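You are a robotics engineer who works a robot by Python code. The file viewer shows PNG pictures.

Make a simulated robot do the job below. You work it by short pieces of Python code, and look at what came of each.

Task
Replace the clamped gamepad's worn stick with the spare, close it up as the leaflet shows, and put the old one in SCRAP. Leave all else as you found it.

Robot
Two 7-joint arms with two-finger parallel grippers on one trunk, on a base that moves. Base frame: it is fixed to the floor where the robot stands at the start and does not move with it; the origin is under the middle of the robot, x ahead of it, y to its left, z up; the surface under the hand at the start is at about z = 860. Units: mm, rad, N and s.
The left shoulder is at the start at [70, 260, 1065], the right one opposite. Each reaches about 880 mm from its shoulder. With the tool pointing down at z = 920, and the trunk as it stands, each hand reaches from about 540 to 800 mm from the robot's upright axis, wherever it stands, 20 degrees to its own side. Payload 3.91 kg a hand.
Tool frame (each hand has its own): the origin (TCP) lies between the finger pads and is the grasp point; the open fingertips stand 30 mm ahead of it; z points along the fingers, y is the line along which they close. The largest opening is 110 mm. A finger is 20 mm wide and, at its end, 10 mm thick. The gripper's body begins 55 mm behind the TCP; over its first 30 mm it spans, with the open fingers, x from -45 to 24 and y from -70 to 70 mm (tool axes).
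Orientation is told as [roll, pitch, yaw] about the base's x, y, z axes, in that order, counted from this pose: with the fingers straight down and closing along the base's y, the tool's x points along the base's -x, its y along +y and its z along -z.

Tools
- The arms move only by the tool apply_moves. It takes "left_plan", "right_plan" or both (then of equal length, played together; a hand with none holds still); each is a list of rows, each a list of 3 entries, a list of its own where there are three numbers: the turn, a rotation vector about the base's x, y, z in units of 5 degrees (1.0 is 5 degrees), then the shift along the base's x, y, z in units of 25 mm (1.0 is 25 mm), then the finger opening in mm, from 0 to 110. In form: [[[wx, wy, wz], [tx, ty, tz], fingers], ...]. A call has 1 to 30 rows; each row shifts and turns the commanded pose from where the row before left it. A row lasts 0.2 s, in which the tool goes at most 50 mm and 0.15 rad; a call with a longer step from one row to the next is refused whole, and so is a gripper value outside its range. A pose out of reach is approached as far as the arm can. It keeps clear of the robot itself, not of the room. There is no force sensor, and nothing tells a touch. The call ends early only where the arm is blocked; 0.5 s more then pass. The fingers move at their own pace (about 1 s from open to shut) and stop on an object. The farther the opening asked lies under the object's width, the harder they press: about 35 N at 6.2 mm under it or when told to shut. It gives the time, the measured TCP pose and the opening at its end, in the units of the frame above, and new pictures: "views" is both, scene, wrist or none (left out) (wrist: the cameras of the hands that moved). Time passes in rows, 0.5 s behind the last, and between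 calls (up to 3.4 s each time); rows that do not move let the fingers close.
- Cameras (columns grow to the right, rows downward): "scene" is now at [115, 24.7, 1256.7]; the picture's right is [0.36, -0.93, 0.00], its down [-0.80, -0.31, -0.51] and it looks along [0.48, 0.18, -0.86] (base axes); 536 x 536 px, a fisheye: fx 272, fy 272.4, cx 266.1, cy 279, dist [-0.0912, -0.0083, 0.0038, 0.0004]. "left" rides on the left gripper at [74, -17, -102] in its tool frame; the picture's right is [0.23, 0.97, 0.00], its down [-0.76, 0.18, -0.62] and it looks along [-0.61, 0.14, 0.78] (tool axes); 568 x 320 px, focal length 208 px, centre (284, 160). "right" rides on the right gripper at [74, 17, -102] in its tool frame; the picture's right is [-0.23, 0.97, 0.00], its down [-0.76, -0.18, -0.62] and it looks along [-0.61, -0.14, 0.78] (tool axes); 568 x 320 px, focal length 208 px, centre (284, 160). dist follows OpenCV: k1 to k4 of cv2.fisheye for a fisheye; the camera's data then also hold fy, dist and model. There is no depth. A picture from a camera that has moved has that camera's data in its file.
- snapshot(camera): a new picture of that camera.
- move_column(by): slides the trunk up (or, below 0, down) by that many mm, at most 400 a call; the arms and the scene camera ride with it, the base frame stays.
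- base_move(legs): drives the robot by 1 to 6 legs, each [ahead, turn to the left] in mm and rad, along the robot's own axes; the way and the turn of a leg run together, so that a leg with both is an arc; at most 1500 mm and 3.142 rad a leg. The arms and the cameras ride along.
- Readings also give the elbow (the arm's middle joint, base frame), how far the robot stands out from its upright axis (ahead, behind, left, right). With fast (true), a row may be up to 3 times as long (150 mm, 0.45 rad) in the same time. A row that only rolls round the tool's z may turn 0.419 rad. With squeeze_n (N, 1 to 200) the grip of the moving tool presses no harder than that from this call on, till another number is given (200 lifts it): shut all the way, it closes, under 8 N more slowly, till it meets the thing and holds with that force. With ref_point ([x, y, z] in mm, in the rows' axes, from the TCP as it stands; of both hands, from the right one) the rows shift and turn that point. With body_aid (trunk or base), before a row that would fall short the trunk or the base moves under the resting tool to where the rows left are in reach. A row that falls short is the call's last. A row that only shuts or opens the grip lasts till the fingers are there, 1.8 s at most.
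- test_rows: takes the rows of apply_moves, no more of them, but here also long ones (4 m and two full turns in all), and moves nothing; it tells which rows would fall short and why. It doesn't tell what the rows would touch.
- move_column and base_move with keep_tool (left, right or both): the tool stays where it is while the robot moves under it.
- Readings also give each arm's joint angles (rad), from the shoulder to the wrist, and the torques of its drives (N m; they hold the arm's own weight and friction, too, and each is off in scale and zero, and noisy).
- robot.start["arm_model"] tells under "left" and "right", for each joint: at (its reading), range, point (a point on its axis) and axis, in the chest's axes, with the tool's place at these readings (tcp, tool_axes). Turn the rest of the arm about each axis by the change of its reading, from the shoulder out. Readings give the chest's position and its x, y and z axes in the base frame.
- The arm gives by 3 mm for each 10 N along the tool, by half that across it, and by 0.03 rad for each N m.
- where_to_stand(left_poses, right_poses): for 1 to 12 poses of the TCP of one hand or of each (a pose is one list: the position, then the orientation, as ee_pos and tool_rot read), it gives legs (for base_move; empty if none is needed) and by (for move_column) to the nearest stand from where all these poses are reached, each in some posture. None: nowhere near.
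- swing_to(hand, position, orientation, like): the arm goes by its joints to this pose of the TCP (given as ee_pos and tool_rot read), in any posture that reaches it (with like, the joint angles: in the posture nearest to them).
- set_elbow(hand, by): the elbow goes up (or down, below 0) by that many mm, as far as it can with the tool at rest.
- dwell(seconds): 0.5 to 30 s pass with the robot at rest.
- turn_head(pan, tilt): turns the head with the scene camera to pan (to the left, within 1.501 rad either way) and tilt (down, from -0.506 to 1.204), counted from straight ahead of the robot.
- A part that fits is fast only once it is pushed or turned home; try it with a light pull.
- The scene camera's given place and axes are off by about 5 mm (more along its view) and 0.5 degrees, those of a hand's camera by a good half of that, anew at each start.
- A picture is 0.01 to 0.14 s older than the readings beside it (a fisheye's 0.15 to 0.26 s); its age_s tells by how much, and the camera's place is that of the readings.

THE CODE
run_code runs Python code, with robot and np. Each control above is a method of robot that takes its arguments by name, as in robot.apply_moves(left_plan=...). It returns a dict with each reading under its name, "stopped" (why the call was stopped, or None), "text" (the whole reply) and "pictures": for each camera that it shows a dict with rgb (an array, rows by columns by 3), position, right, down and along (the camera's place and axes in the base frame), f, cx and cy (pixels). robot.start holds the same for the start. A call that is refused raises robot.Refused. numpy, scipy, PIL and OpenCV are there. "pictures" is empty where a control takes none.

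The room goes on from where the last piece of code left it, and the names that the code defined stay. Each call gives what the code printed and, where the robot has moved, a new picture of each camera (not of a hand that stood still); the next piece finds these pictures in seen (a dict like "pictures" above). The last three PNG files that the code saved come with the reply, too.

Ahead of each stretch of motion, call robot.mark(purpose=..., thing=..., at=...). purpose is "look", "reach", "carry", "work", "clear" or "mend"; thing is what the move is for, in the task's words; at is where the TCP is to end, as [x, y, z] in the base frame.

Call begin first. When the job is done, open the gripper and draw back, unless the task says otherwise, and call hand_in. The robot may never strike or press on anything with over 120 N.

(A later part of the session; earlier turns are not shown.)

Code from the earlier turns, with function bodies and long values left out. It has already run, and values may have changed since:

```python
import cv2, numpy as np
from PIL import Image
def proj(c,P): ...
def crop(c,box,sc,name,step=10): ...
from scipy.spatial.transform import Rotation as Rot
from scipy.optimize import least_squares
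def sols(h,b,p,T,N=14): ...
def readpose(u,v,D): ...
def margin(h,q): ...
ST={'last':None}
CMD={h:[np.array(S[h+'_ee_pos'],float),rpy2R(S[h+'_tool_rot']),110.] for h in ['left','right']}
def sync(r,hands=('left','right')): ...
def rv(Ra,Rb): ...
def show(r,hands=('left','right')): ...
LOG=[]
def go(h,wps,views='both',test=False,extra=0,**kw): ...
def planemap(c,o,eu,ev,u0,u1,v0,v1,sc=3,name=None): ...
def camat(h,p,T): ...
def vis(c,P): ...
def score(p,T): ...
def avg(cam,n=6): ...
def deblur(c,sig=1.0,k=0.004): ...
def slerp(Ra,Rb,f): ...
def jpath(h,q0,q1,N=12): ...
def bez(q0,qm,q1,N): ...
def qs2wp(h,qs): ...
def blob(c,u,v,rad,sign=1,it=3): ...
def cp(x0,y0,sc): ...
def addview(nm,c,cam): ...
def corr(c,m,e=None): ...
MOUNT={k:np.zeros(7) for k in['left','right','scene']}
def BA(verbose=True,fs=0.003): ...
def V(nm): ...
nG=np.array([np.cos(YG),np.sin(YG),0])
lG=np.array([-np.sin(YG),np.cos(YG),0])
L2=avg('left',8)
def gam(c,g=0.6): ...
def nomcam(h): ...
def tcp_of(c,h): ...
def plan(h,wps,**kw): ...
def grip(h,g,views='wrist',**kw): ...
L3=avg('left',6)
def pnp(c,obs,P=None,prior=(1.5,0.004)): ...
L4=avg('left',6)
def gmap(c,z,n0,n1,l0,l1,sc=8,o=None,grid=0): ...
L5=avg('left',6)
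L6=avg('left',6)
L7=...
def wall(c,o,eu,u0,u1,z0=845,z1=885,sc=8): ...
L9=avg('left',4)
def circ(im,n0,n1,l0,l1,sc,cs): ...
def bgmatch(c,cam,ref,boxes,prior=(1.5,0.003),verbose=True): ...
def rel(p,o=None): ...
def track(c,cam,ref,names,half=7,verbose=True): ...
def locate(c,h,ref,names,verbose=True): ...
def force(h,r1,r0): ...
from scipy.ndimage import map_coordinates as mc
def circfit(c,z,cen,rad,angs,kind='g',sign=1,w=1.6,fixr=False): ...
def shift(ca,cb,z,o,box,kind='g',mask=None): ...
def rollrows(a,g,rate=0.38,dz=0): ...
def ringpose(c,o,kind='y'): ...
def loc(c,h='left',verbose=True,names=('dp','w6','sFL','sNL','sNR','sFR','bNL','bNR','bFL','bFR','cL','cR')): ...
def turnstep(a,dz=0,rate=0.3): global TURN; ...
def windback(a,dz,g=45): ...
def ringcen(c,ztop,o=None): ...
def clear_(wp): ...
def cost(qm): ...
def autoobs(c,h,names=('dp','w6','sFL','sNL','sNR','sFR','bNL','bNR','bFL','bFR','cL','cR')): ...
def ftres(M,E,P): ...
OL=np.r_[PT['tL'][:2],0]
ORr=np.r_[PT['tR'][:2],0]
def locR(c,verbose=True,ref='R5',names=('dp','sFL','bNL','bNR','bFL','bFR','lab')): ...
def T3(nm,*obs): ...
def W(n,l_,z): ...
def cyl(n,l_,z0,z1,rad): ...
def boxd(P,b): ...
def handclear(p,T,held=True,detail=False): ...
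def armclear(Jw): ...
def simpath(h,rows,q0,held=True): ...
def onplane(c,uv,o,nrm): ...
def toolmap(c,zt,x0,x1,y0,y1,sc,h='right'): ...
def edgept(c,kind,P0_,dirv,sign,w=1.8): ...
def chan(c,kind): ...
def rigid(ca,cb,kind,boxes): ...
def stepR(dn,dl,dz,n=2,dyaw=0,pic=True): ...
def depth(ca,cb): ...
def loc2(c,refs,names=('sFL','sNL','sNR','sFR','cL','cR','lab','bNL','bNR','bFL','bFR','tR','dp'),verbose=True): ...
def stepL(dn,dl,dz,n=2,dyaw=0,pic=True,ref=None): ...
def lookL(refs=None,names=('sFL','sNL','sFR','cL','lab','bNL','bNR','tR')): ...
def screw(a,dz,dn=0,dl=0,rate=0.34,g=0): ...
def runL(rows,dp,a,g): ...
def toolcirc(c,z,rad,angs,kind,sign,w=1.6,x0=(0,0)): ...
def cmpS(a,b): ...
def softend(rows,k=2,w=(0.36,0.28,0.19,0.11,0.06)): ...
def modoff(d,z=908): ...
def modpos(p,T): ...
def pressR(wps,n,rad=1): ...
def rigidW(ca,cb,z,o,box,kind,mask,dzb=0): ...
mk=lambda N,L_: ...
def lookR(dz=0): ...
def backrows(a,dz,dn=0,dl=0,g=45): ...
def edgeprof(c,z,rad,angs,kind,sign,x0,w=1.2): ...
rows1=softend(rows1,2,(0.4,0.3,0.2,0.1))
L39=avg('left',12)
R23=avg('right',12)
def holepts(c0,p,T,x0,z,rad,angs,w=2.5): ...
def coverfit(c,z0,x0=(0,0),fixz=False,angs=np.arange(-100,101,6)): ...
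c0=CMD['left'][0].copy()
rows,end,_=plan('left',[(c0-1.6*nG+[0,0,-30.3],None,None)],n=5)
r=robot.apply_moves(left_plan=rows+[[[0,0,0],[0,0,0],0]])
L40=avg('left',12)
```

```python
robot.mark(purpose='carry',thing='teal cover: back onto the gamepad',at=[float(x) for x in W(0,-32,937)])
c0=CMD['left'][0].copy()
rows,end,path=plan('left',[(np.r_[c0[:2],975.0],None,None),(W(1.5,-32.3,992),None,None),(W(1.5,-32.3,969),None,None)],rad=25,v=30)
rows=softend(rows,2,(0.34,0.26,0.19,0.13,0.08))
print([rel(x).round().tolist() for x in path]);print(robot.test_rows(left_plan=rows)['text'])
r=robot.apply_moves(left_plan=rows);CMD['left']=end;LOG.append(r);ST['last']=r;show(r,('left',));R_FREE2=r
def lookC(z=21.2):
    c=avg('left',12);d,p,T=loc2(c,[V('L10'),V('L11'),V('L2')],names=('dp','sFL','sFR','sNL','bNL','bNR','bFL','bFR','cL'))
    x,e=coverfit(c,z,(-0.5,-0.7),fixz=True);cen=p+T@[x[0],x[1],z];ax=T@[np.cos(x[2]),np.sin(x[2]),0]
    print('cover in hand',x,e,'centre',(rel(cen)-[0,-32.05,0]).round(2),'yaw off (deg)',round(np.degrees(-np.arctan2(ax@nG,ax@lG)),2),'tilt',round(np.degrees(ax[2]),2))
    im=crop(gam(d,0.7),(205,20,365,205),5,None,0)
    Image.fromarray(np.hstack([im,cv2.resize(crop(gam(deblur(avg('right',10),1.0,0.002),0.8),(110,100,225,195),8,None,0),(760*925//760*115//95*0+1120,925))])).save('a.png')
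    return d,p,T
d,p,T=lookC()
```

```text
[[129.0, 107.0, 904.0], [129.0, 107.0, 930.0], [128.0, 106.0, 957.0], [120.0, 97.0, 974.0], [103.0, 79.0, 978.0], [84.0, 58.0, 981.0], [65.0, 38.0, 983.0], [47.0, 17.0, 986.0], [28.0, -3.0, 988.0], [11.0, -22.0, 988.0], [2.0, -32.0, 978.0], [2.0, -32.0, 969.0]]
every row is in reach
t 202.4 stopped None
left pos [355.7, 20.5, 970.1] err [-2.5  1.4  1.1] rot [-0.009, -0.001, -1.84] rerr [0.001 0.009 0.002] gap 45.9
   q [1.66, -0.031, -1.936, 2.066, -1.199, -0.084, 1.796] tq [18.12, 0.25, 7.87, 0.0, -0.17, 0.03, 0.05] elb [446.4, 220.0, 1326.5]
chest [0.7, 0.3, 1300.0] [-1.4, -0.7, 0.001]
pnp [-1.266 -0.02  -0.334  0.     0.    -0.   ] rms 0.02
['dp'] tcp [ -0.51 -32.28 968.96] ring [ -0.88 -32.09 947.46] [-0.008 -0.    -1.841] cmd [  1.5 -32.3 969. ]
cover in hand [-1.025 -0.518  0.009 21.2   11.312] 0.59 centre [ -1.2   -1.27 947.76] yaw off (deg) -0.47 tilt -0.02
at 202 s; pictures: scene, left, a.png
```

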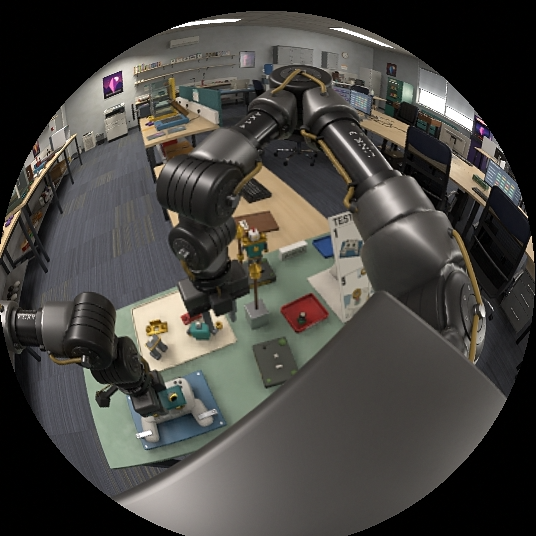

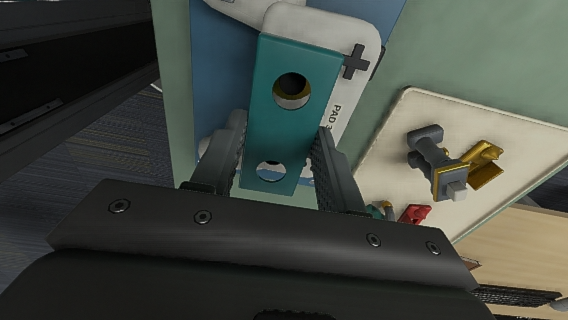

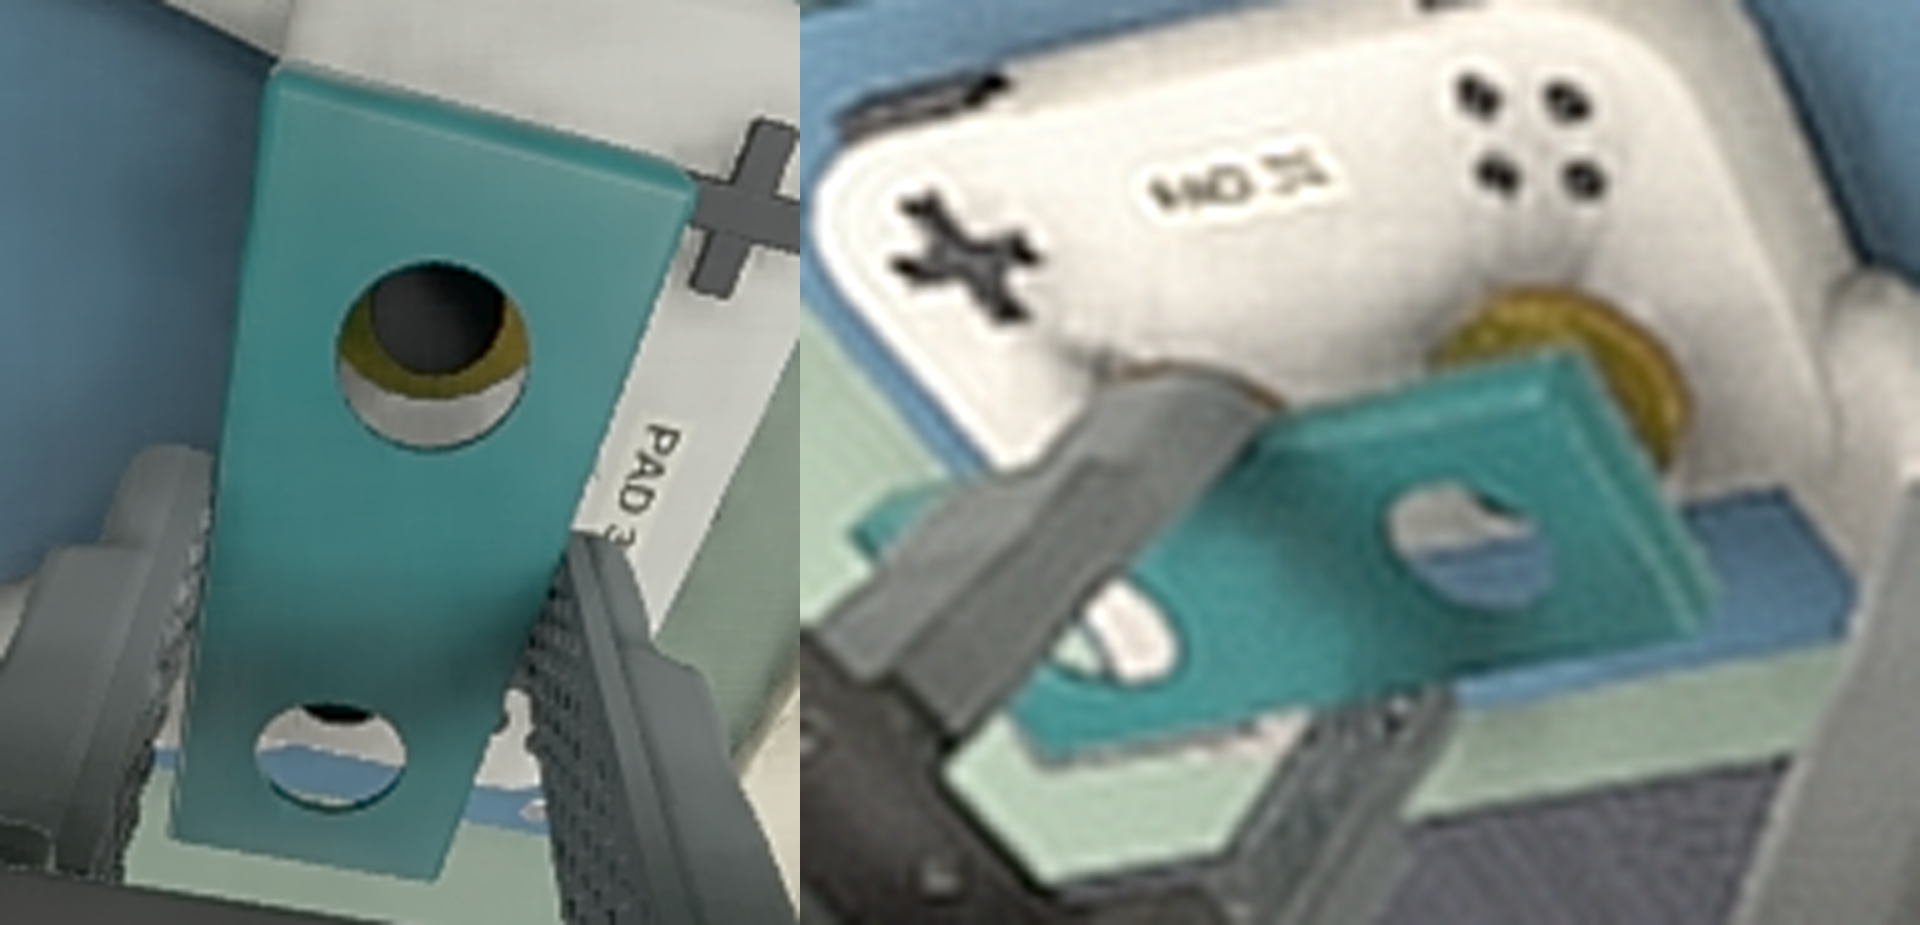

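```python
c0=CMD['left'][0].copy()
r=go('left',[(c0+1.1*nG+0.7*lG+[0,0,-4],None,None),(c0+1.1*nG+0.7*lG+[0,0,-19.5],None,None)],n=6,rad=2,views='none');print(force('left',r,R_FREE2))
d,p,T=lookC();d41=d
print('capL',circfit(d,930.5,OL,8.6,np.arange(0,360,8),'g',1,w=1.8,fixr=True),'capR',circfit(d,930.5,ORr,8.6,np.arange(-170,-10,8),'g',1,w=1.8,fixr=True))
crop(gam(L6,0.7),(205,20,365,205),5,'b.png',0)
```

```text
t 204.1 stopped None
left pos [358.7, 22.0, 949.9] err [-0.7  2.6  0.4] rot [-0.007, -0.001, -1.84] rerr [0.001 0.007 0.002] gap 45.9
   q [1.618, -0.033, -1.965, 2.033, -1.189, -0.122, 1.761] tq [18.79, 1.24, 7.77, -0.16, -0.19, 0.14, 0.02] elb [447.4, 219.6, 1305.3]
chest [0.6, -0.0, 1300.0] [-1.4, -0.7, 0.001]
(array([-0. ,  0.5,  1. ]), array([ 0.35,  0.82, -0.15, -0.2 ,  0.11,  0.08, -0.03]), -0.03)
pnp [-0.809  0.393 -0.268  0.001  0.     0.   ] rms 0.1
['dp', 'sFR', 'bNR'] tcp [  1.06 -31.33 948.99] ring [  0.73 -31.15 927.49] [-0.006 -0.001 -1.84 ] cmd [  2.6 -31.6 949.5]
cover in hand [-0.485 -0.52  -0.006 21.2   10.696] 0.33 centre [  0.41   0.22 927.8 ] yaw off (deg) 0.42 tilt -0.05
capL (array([-0.6 , -1.38,  8.6 ]), np.float64(0.8), 35) capR (array([ 0.2 , -0.68,  8.6 ]), np.float64(0.64), 19)
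at 204 s; pictures: scene, left, a.png, b.png
```

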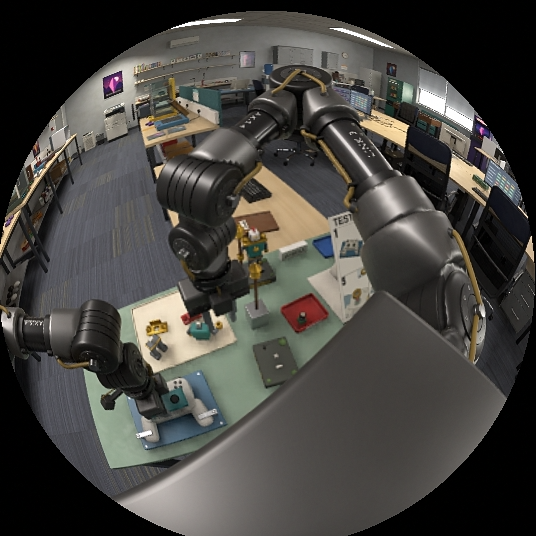

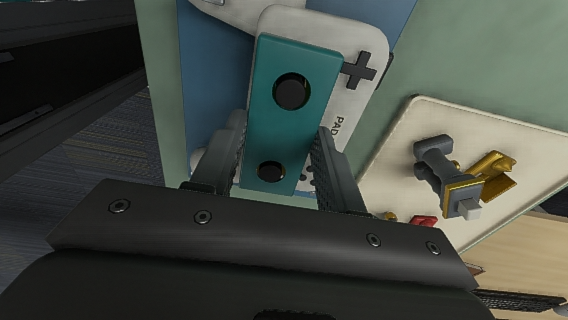

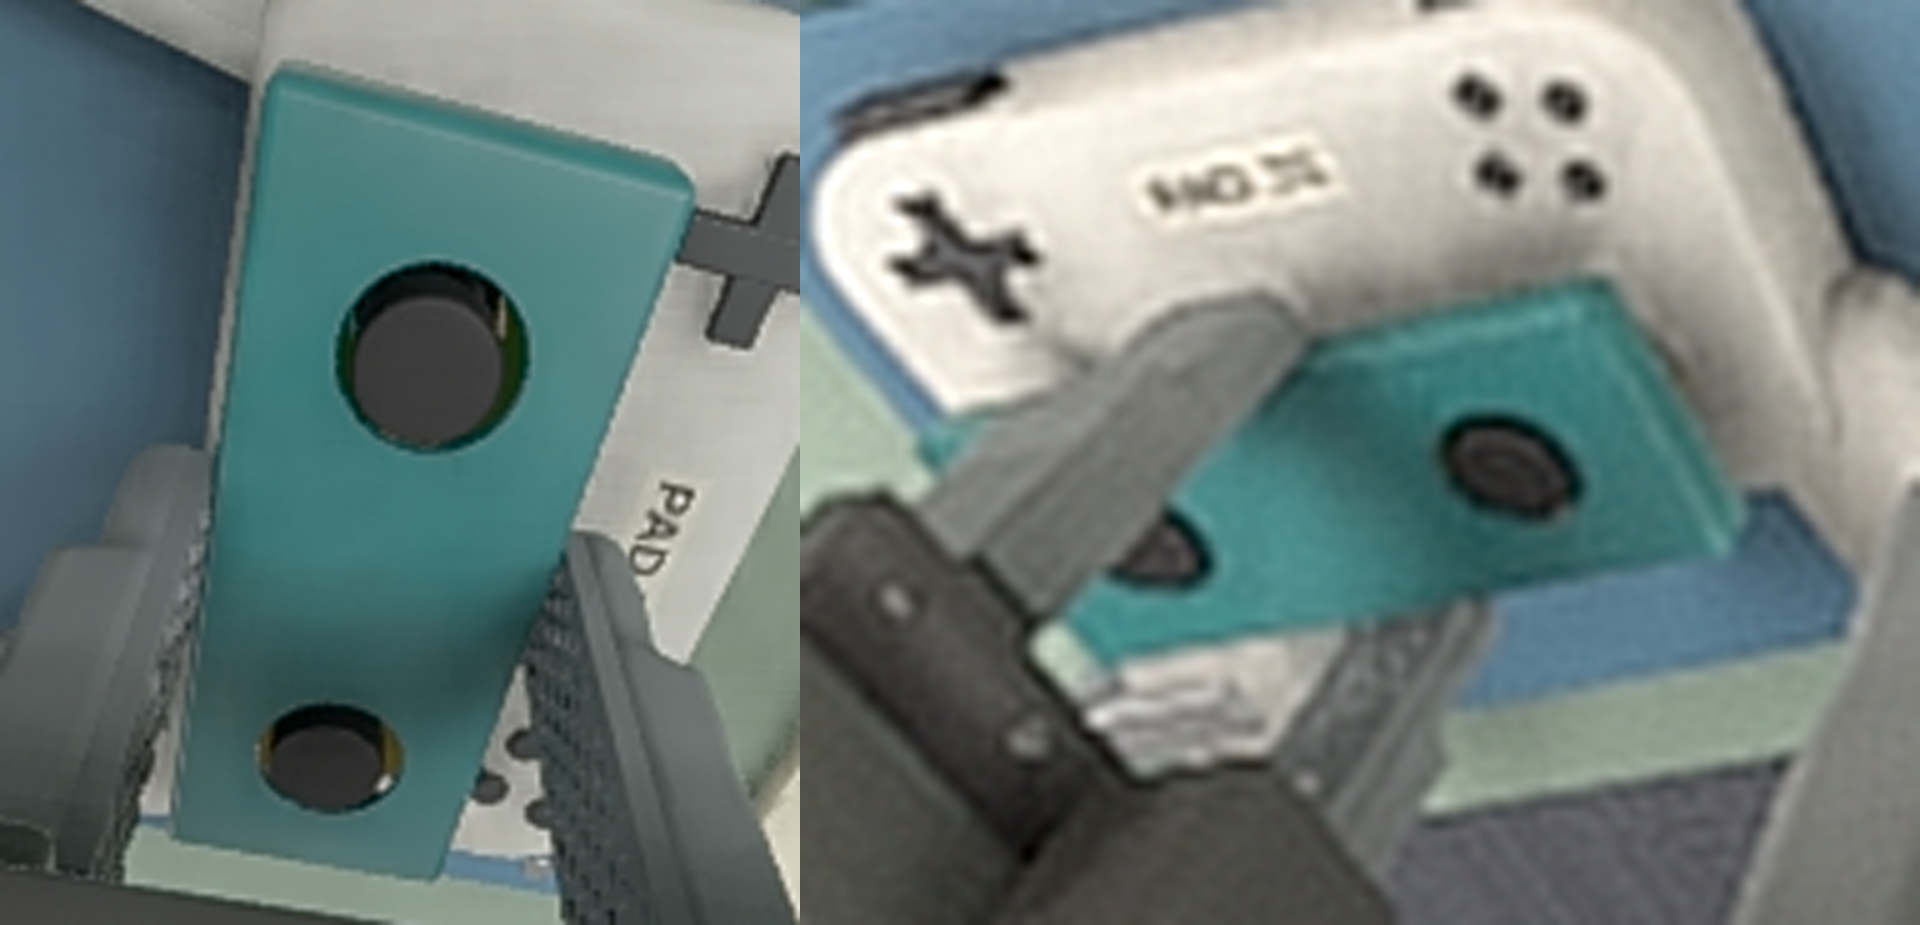

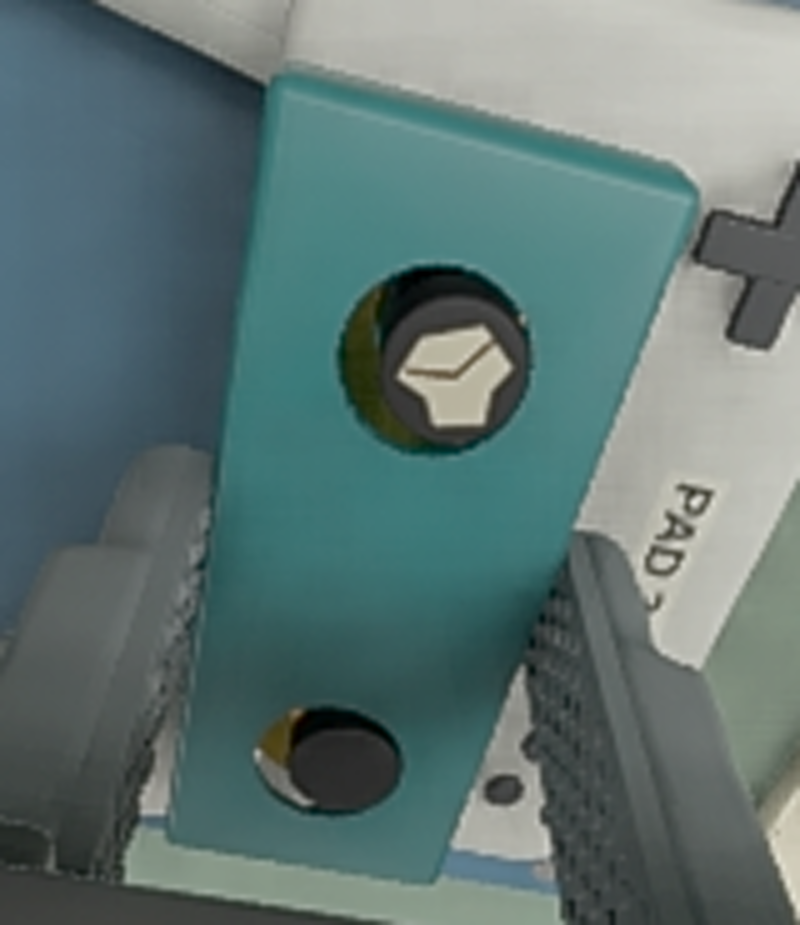

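```python
c0=CMD['left'][0].copy()
r=go('left',[(c0-0.55*nG-0.15*lG+[0,0,-12.0],None,None)],n=5,views='none');print(force('left',r,R_FREE2))
d,p,T=lookC();d42=d
NC=('dp','sFR','bNL','bNR','bFR')
dL3,_,_=loc2(L3,[V('L10'),V('L11'),V('L2')],names=NC)
def coverW(a,b):
    """cover's place against its first place: left end, left hole, right hole"""
    return dict(end=shift(a,b,915.6,OL,(-26,26,17,29),'gr'),far=shift(a,b,915.6,OL,(18,28,-15,20),'gr'),holeL=shift(a,b,915.6,OL,(-14,14,2,14),'gr',mask=lambda N,L_:abs(np.hypot(N,L_)-11.6)<1.6))
print(coverW(dL3,d))
Image.fromarray(np.hstack([gmap(gam(x,0.7),915.6,-40,40,-100,40,6,OL,10) for x in (dL3,d)])).save('b.png')
```

```text
t 205.2 stopped None
left pos [359.8, 21.1, 943.2] err [0.9 1.7 5.7] rot [-0.01, -0.008, -1.84] rerr [-0.005  0.012  0.002] gap 46.2
   q [1.6, -0.028, -1.972, 2.016, -1.182, -0.129, 1.742] tq [13.92, -1.27, 5.92, -0.29, 0.54, -0.23, 0.1] elb [449.9, 223.5, 1300.2]
chest [0.1, -0.7, 1300.3] [-1.4, -0.7, 0.001]
(array([  0.3,  -3.1, -13.5]), array([-0.11, -0.45,  0.04,  0.2 , -0.05, -0.07,  0.05]), 0.05)
pnp [-0.714 -0.089  0.633 -0.     0.    -0.   ] rms 0.03
['dp', 'bNR'] tcp [  1.85 -31.07 943.05] ring [  1.4  -31.04 921.56] [-0.012 -0.008 -1.84 ] cmd [  2.05 -31.75 937.5 ]
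cover in hand [-0.001 -0.353 -0.014 -2.801 10.441] 1.06 centre [  1.25   0.81 921.86] yaw off (deg) 0.92 tilt -0.46
pnp [-0.129 -0.155 -0.445  0.     0.     0.   ] rms 0.05
['dp', 'bNL', 'bNR', 'bFR'] tcp [  0.52 -32.71 933.65] ring [  0.31 -32.39 912.15] [-0.     0.005 -1.841] cmd [  2.05 -31.75 937.5 ]
{'end': array([0.65, 0.3 ]), 'far': array([1.47, 1.88]), 'holeL': array([1.13, 0.49])}
at 205 s; pictures: scene, left, a.png, b.png
```

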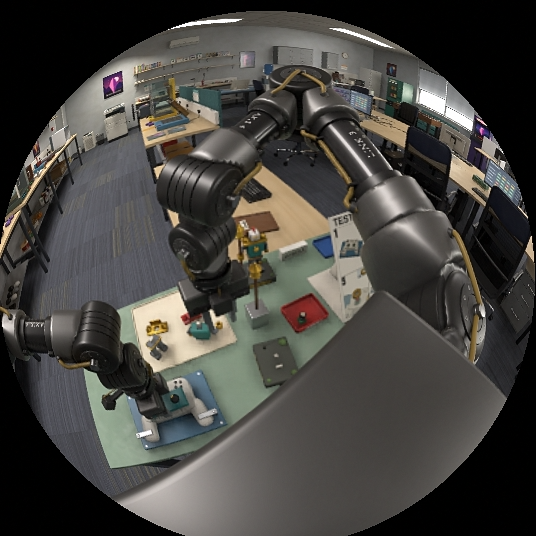

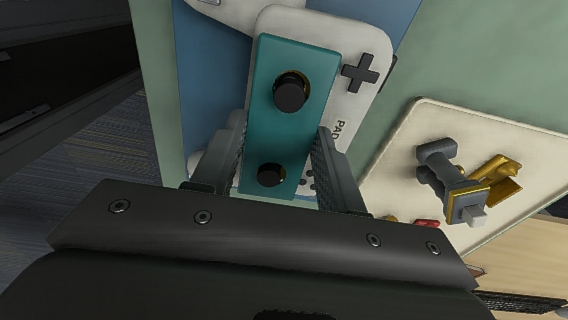

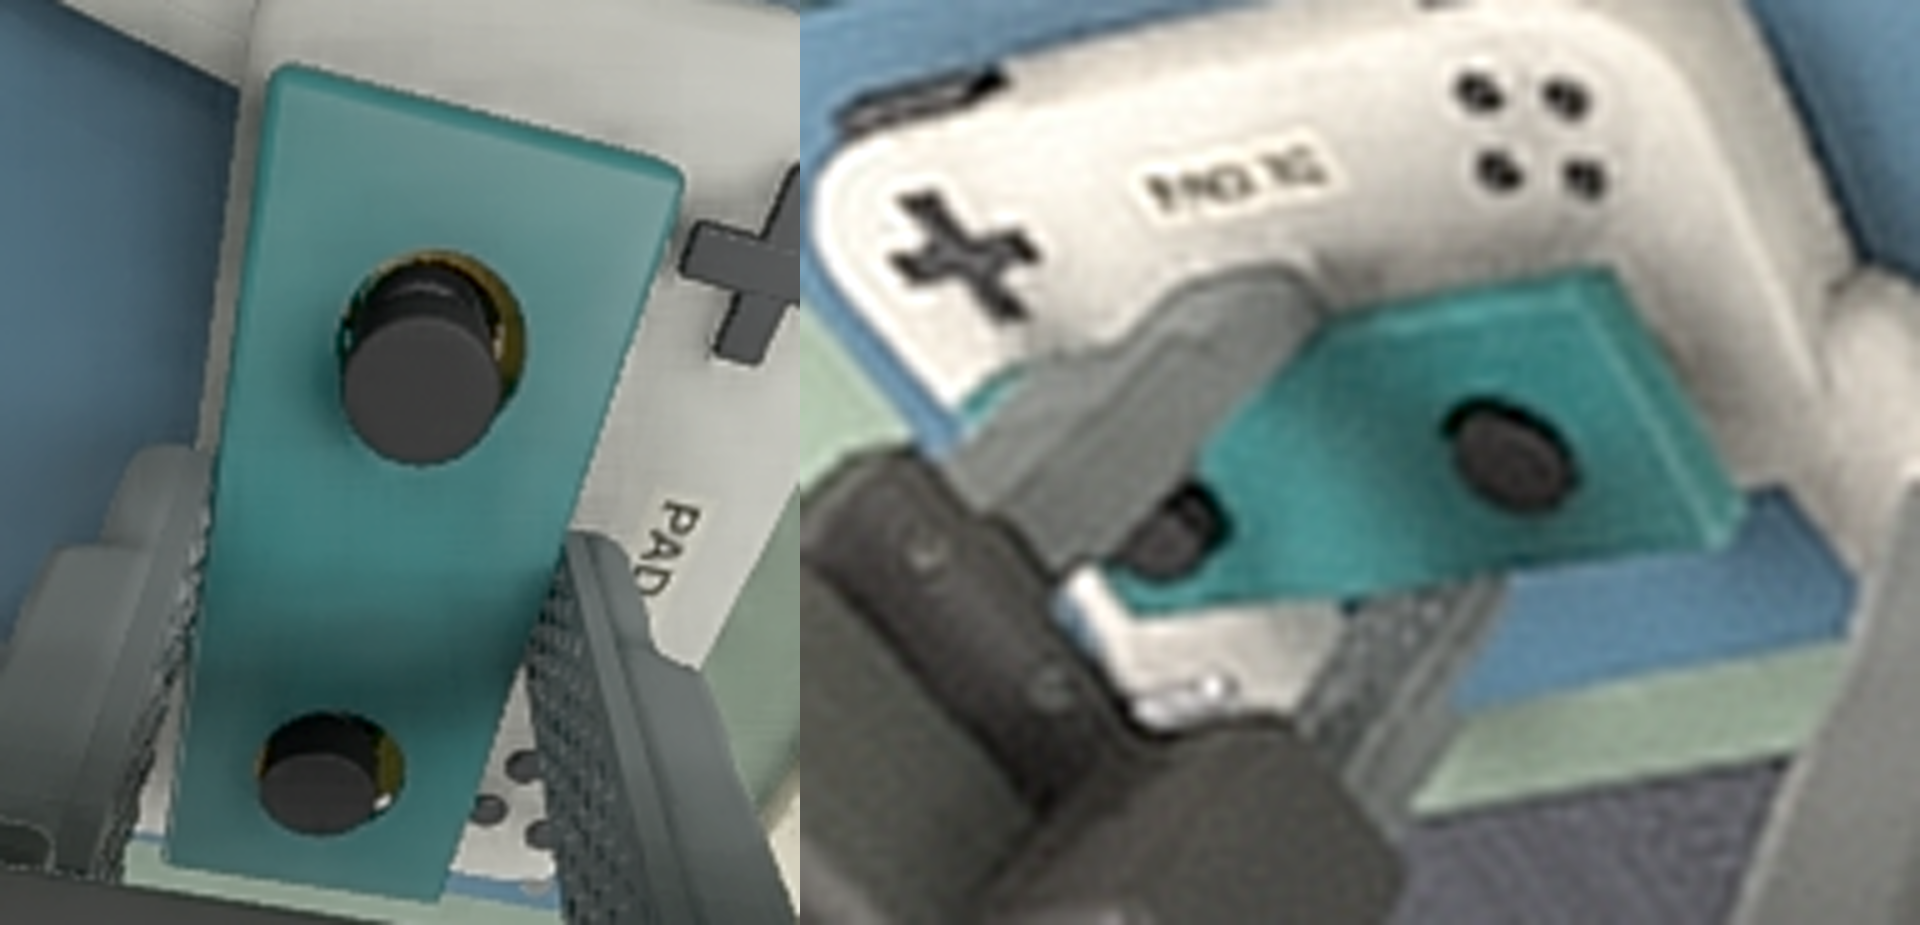

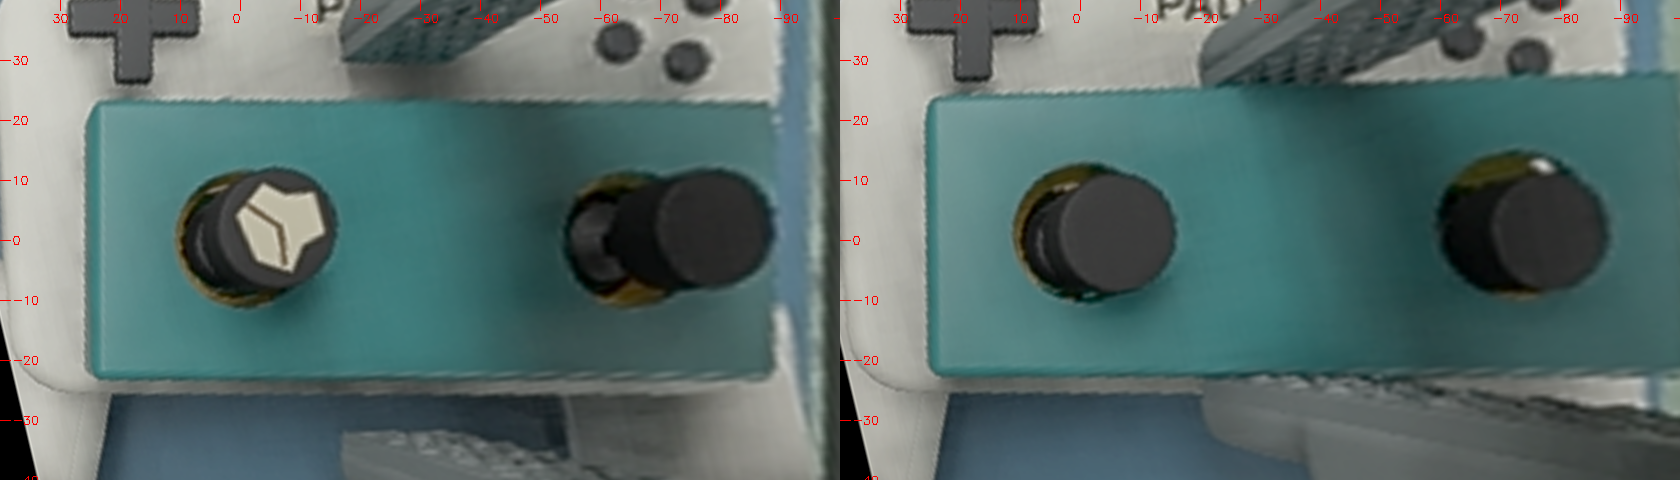

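```python
def teal(c):
    g=c['f32'] if 'f32' in c else c['rgb'].astype(np.float32);return ((g[...,1]+g[...,2])/2-g[...,0])/(g.mean(2)+15)-0.5*np.clip(g[...,2]-g[...,1],0,None)/(g.mean(2)+15)*3
def cover_model():
    P=[];N=[]
    for l in list(np.arange(52,14,-2.0))+list(np.arange(-28,-53,-2.0)): P.append((23,l,0));N.append((1,0,0))
    for l in list(np.arange(50,14,-2.0))+list(np.arange(-36,-53,-2.0)): P.append((-23,l,0));N.append((-1,0,0))
    for n in np.arange(-19,20,2.0): P.append((n,-56,0));N.append((0,-1,0))
    for n in np.arange(-19,20,2.0): P.append((n,56,-11));N.append((0,1,0))
    for l0,angs in ((32.05,np.arange(10,200,7)),(-32.05,np.arange(0,185,7))):
        for a in np.radians(angs): P.append((11.3*np.cos(a),l0+11.3*np.sin(a),0));N.append((-np.cos(a),-np.sin(a),0))
    return np.array(P,float),np.array(N,float)
CM_P,CM_N=cover_model();B3=np.c_[nG,lG,[0,0,1]]
def cpose(x,P): return (Rot.from_rotvec(np.radians(x[3:6])).apply(P)+[x[0],x[1]-32.05,x[2]+915.6])@B3.T+np.r_[OL[:2],0]
def cedges(c,x,w=2.5):
    g=teal(c);out=np.full((len(CM_P),2),np.nan);ts=np.arange(-w,w,0.06)
    for i,(P,N) in enumerate(zip(CM_P,CM_N)):
        uv=proj(c,cpose(x,P+ts[:,None]*N));v=mc(g,[uv[:,1],uv[:,0]],order=3,mode='nearest');dv=-np.gradient(v);k=dv.argmax()
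        if 0<k<len(ts)-1 and v[:k].max()-v[k:].min()>0.2:
            m=np.clip(dv-0.5*dv[k],0,None)*(abs(ts-ts[k])<1.2);out[i]=proj(c,cpose(x,(P+N*(m*ts).sum()/m.sum())[None]))[0]
    return out
def cres(c,x,U,bias):
    a=proj(c,cpose(x,CM_P+CM_N*bias[:,None]));b=proj(c,cpose(x,CM_P+CM_N*(bias[:,None]+0.5)));tg=proj(c,cpose(x,CM_P+CM_N*bias[:,None]+0.5*np.cross([0,0,1],CM_N)))-a
    nn=np.c_[tg[:,1],-tg[:,0]];nn/=np.linalg.norm(nn,axis=1)[:,None];return ((U-a)*nn).sum(1)/((b-a)*nn).sum(1)*0.5
U3=cedges(dL3,np.zeros(6));BIAS=cres(dL3,np.zeros(6),U3,np.zeros(len(CM_P)));OKB=np.isfinite(BIAS)&(abs(np.nan_to_num(BIAS))<1.5);BIAS=np.nan_to_num(BIAS)
def coverpose(c,x0,roll=0.0):
    x=np.array(x0,float)
    for w in (3.5,2.0):
        U=cedges(c,x,w);ok=OKB&np.isfinite(U[:,0])
        s=least_squares(lambda y:np.r_[cres(c,y,np.nan_to_num(U),BIAS)[ok],(y[4]-roll)*1.0],x,loss='cauchy',f_scale=0.2);x=s.x
    return x.round(2),round(float(np.median(abs(s.fun))),2),int(ok.sum())
print(OKB.sum(),BIAS[OKB].round(1))
print('(n,l,z, tilt about n, tilt about l, yaw)')
print('before',coverpose(d41,[0.4,0.2,12.2,0,0,0]));x42=coverpose(d42,[1.3,0.8,6.3,-6.4,0,0]);print('now',x42)
for nm,x in (('L2',L2),('L4',L4),('L5',L5)): print(nm,coverpose(loc2(x,[V('L10'),V('L11'),V('L2')],names=NC,verbose=False)[0],np.zeros(6)))
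im=crop(gam(d42,0.7),(225,20,355,210),6,None,0)
for uv in proj(d42,cpose(x42[0],CM_P)): cv2.circle(im,(int((uv[0]-225+.5)*6),int((uv[1]-20+.5)*6)),1,(255,0,0),-1)
Image.fromarray(im).save('a.png')
```

```text
135 [ 0.5  0.5  0.4  0.4  0.2  0.3  0.2  0.2  0.2  0.3  0.1  0.2  0.2  0.2  0.2  0.   0.1  0.1  0.1  0.   0.1 -0.   0.3  0.2  0.   0.3  0.1 -0.1 -0.  -0.  -0.1
 -0.1  0.3  0.2  0.2  0.2  0.4  0.2  0.3  0.2  0.4  0.3  0.4  0.3  0.4  0.3  0.5  0.4  0.5  0.5 -0.4 -1.   0.5  0.2 -0.3 -1.   0.4  0.1 -0.3  0.5  0.5  0.4
  0.4  0.7  1.2  0.1  1.5  1.1  1.2  1.4  0.9 -0.6 -0.5 -0.5 -0.5 -0.4 -0.4 -0.3 -0.3 -0.2 -0.2 -0.2 -0.2 -0.1 -0.1 -0.1 -0.1 -0.   0.   0.  -0.   0.4  0.6
  0.6  0.7  0.6  0.6  0.6  0.5  0.5  0.7  0.5  0.6  0.6  0.8  0.6  0.4  0.3  0.3  0.3  0.3  0.3  0.4  0.2  0.3  0.5  0.3  0.3 -0.2  0.5  0.6  0.6  0.4  0.4
  0.   0.5  1.3  1.5  1.4  1.5  0.6  0.8 -0.   0.4  0.6]
(n,l,z, tilt about n, tilt about l, yaw)
before (array([ 0.47,  0.39, 11.61,  0.22,  1.09,  0.3 ]), 0.15, 135)
now (array([ 1.05,  1.48,  6.57, -5.43,  2.65,  0.25]), 0.16, 135)
pnp [-0.069  0.266 -0.286  0.     0.    -0.   ] rms 0.06
L2 (array([-0.1 ,  0.38,  0.23, -0.13, -0.  , -0.2 ]), 0.17, 133)
pnp [-0.248  0.848  1.018 -0.     0.     0.   ] rms 0.03
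L4 (array([ 0.02,  0.03,  0.04,  0.08,  0.09, -0.12]), 0.09, 130)
pnp [-1.211 -0.353  0.492 -0.     0.     0.   ] rms 0.03
L5 (array([-1.06, -0.14, -0.15,  0.14,  0.21, -0.06]), 0.11, 131)
at 205 s; pictures: a.png
```

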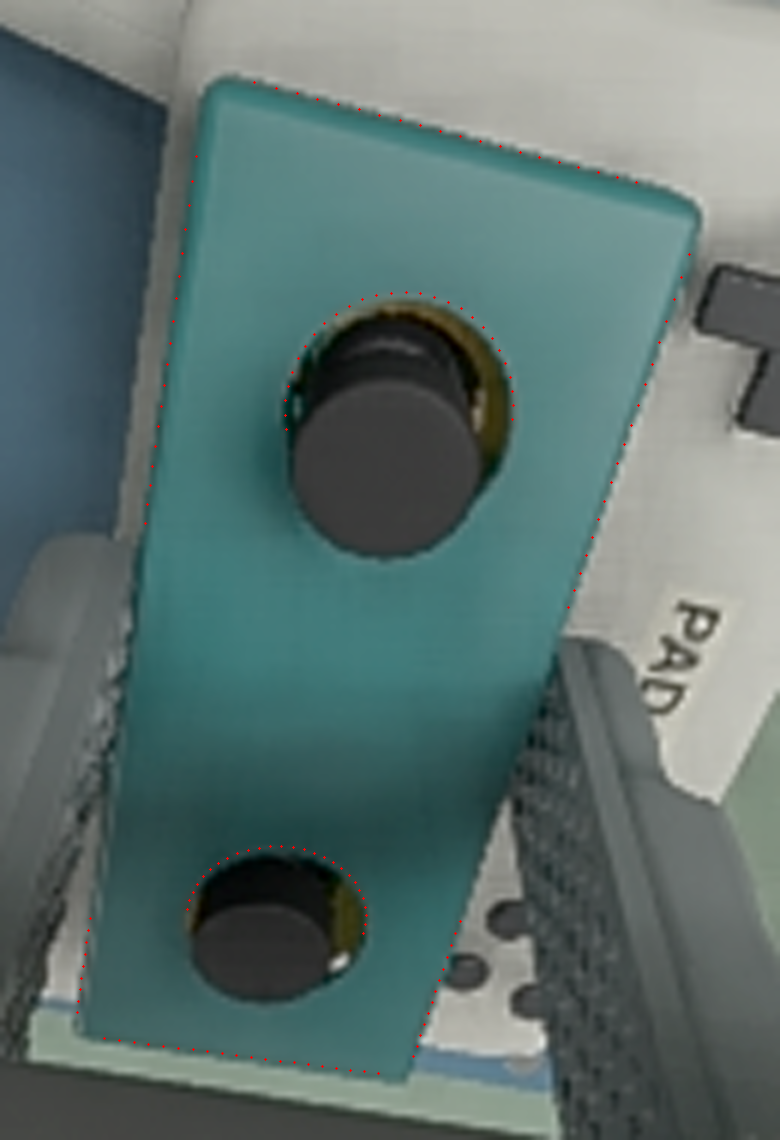

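```python
def lookC2(x0):
    c=avg('left',12);d,p,T=loc2(c,[V('L10'),V('L11'),V('L2')],names=NC)
    x,e,k=coverpose(d,x0);print('cover (n,l,z,tilt n,tilt l,yaw)',x,e,k)
    im=crop(gam(d,0.7),(205,20,365,205),5,None,0)
    Image.fromarray(np.hstack([im,cv2.resize(crop(gam(deblur(avg('right',10),1.0,0.002),0.8),(110,100,225,195),8,None,0),(1120,925))])).save('a.png')
    return d,p,T,x
c0=CMD['left'][0].copy()
r=go('left',[(c0-0.2*nG+[0,0,5.0],None,None),(c0-1.1*nG-0.7*lG+[0,0,6.3],None,None)],n=4,rad=0.5,views='none');print(force('left',r,R_FREE2))
d,p,T,x=lookC2([0,0.7,7,-5.4,1,0.2])
```

```text
t 206.5 stopped None
left pos [357.0, 20.6, 945.1] err [-0.6  1.5  1.3] rot [-0.01, -0.001, -1.843] rerr [ 0.002  0.01  -0.001] gap 46.1
   q [1.606, -0.037, -1.969, 2.028, -1.19, -0.133, 1.761] tq [17.85, -0.23, 7.89, 0.22, -0.21, 0.15, 0.02] elb [445.0, 217.8, 1300.0]
chest [0.7, 0.7, 1300.4] [-1.4, -0.7, 0.001]
(array([-0.7,  0.1,  0.2]), array([-0.11, -0.41,  0.06, -0.02, -0.05, -0.01, -0.03]), -0.03)
pnp [-0.75  -0.066 -1.246  0.001  0.    -0.001] rms 0.09
['dp', 'bNR'] tcp [ -0.17 -32.45 944.81] ring [ -0.53 -32.27 923.31] [-0.007 -0.001 -1.84 ] cmd [  0.95 -32.45 943.8 ]
cover (n,l,z,tilt n,tilt l,yaw) [-0.74  0.08  8.06 -3.9   2.28  0.24] 0.15 134
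at 207 s; pictures: scene, a.png
```

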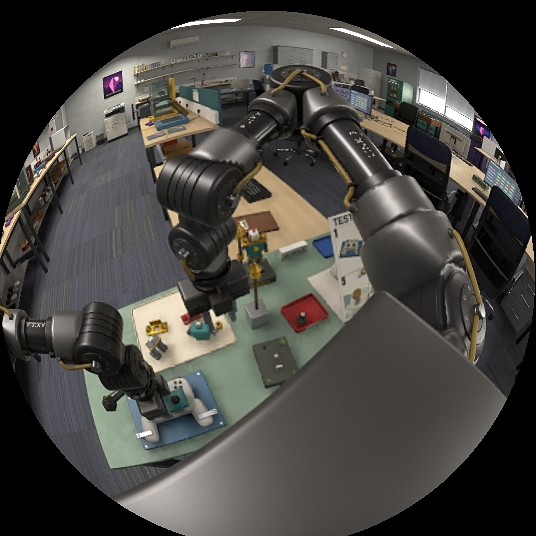

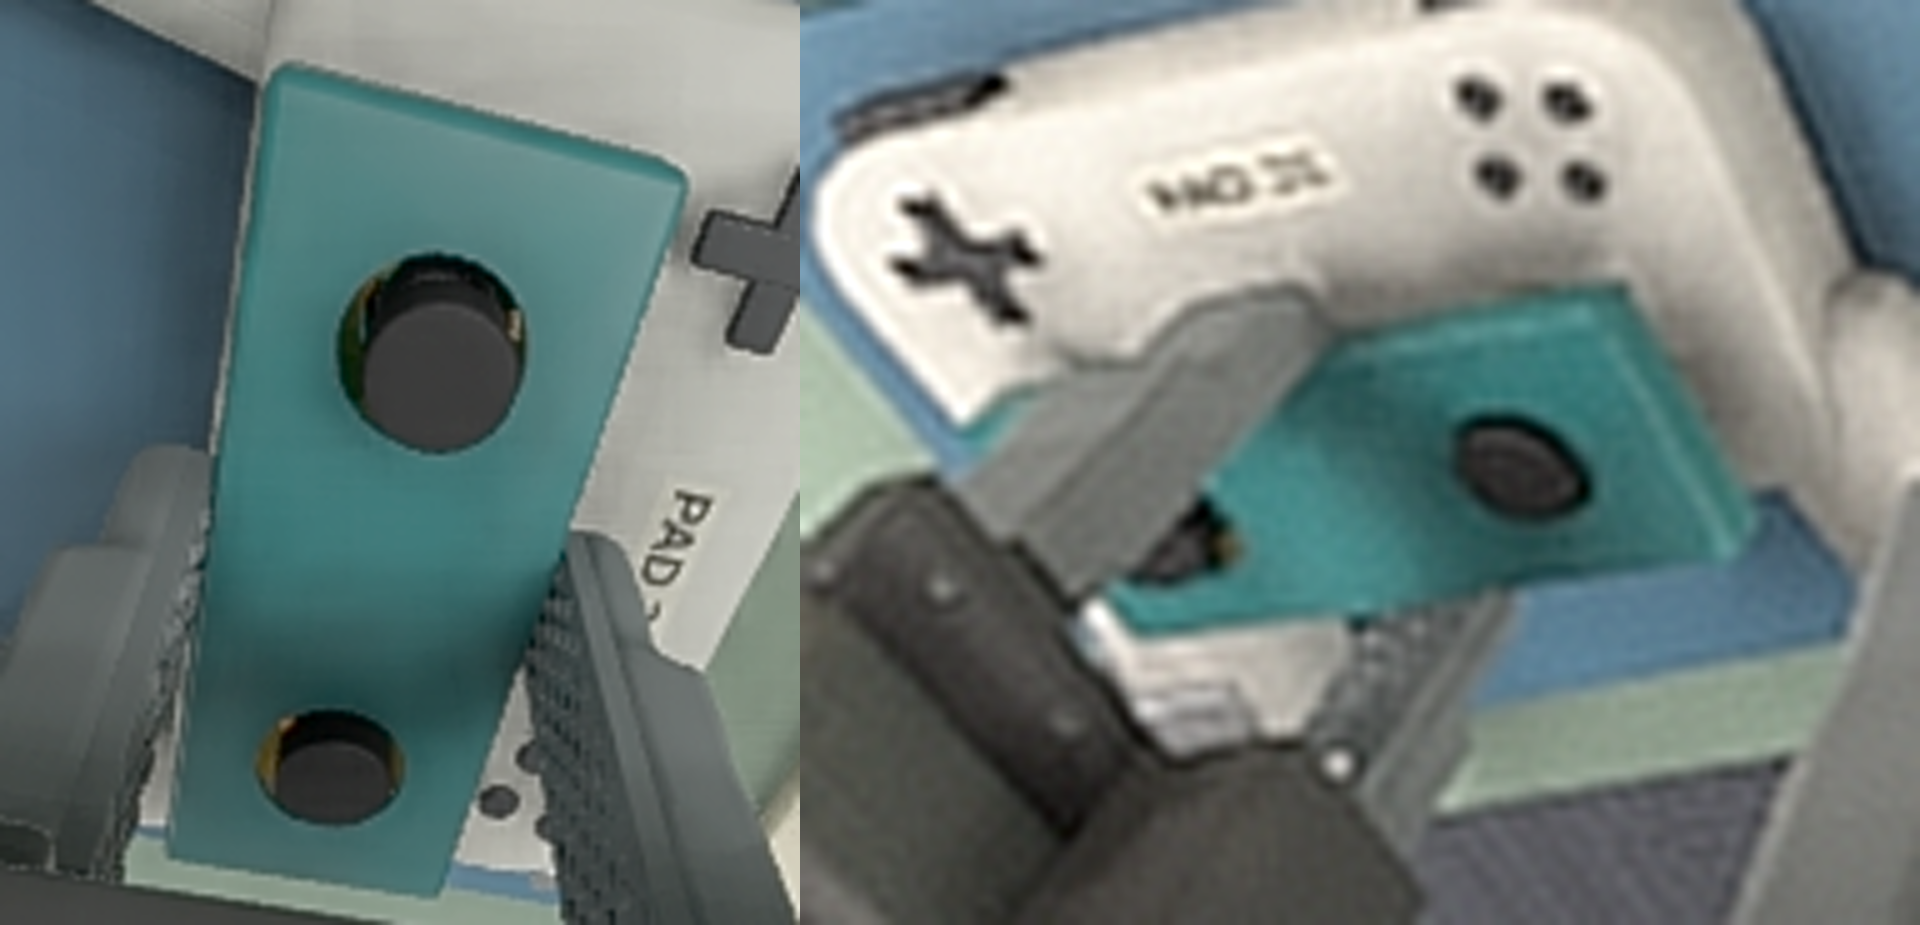

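```python
c0=CMD['left'][0].copy()
r=go('left',[(c0+0.4*nG+0.4*lG+[0,0,-0.3],None,None),(c0+0.4*nG+0.4*lG+[0,0,-3.0],None,None)],n=4,rad=0.3,views='none');print(force('left',r,R_FREE2))
d,p,T,x=lookC2([0,0.5,5.5,-3.9,1.5,0.2])
```

```text
t 207.6 stopped None
left pos [356.3, 21.1, 941.3] err [-1.8  1.8  0.5] rot [-0.01, 0.001, -1.841] rerr [0.004 0.009 0.001] gap 46.1
   q [1.597, -0.038, -1.976, 2.019, -1.189, -0.138, 1.756] tq [18.17, -0.17, 7.72, 0.3, -0.11, 0.18, 0.03] elb [447.5, 217.6, 1296.3]
chest [0.5, 0.7, 1300.4] [-1.4, -0.7, 0.001]
(array([-0.8, -0. ,  0.1]), array([ 0.31, -0.28, -0.13,  0.02,  0.01, -0.  , -0.02]), -0.02)
pnp [-1.312  0.228 -0.07  -0.     0.     0.   ] rms 0.04
['dp', 'bNR'] tcp [ -0.17 -32.48 940.88] ring [ -0.52 -32.25 919.38] [-0.007  0.002 -1.839] cmd [  1.35 -32.05 940.8 ]
cover (n,l,z,tilt n,tilt l,yaw) [-0.78  0.13  4.2  -3.74  2.26  0.22] 0.15 135
at 208 s; pictures: scene, left, a.png
```

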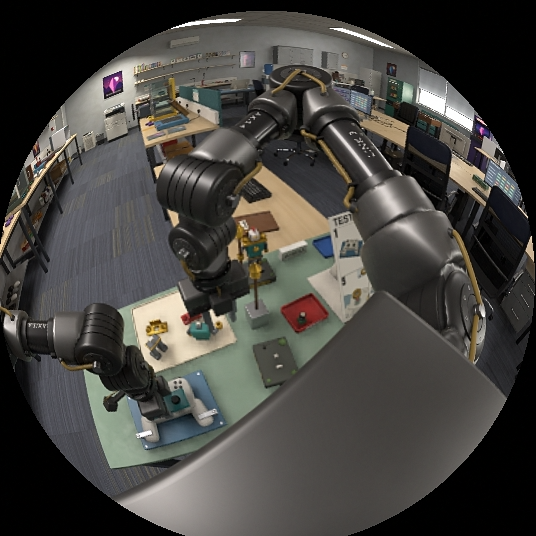

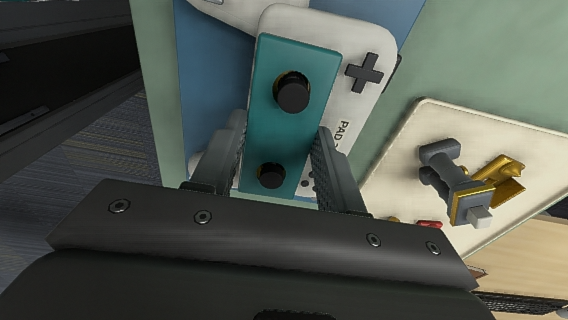

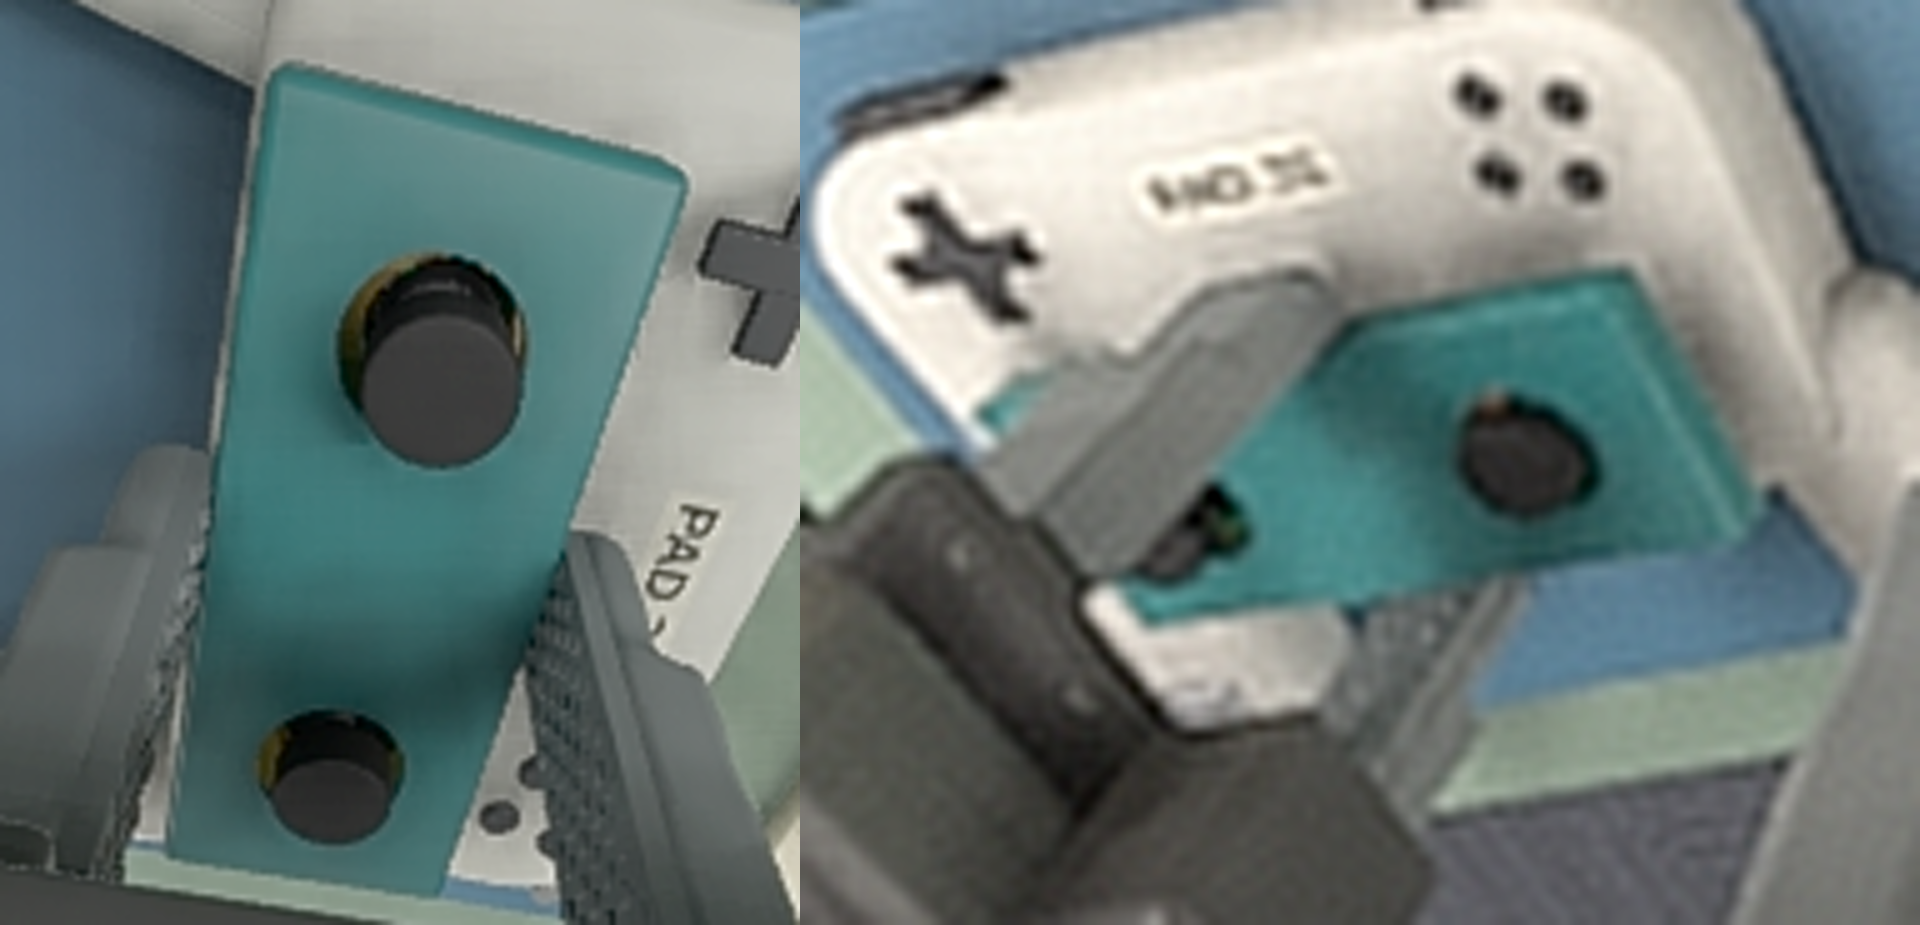

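```python
robot.mark(purpose='work',thing='teal cover: press it home',at=[float(x) for x in W(0,-32,936.7)])
c0=CMD['left'][0].copy()
r=go('left',[(c0+0.7*nG+[0,0,-0.4],None,None),(c0+0.7*nG+[0,0,-7.6],None,None)],n=6,rad=0.3,views='none');print(force('left',r,R_FREE2))
d,p,T,x=lookC2([0,0.1,0.3,-0.3,0.5,0.1])
```

```text
t 208.9 stopped None
left pos [357.3, 20.7, 938.6] err [-1.5  1.5  5.4] rot [-0.007, 0.007, -1.839] rerr [0.009 0.005 0.003] gap 46.6
   q [1.59, -0.045, -1.983, 2.007, -1.192, -0.143, 1.752] tq [15.75, -0.18, 6.85, -0.08, 0.29, -0.18, -0.08] elb [445.9, 213.1, 1295.9]
chest [-1.1, 0.6, 1299.2] [-1.4, -0.7, 0.001]
(array([ 0.4, -1.8, -7.6]), array([-0.14,  0.15,  0.03,  0.27, -0.  , -0.07, -0.13]), -0.13)
pnp [-1.02   0.398  0.364 -0.     0.    -0.   ] rms 0.02
['dp', 'bNR'] tcp [  0.67 -32.37 936.88] ring [  0.35 -31.97 915.38] [-0.005  0.009 -1.838] cmd [  2.05 -32.05 933.2 ]
cover (n,l,z,tilt n,tilt l,yaw) [ 0.06 -0.05 -0.06 -0.35  0.04  0.55] 0.08 130
at 209 s; pictures: scene, left, a.png
```

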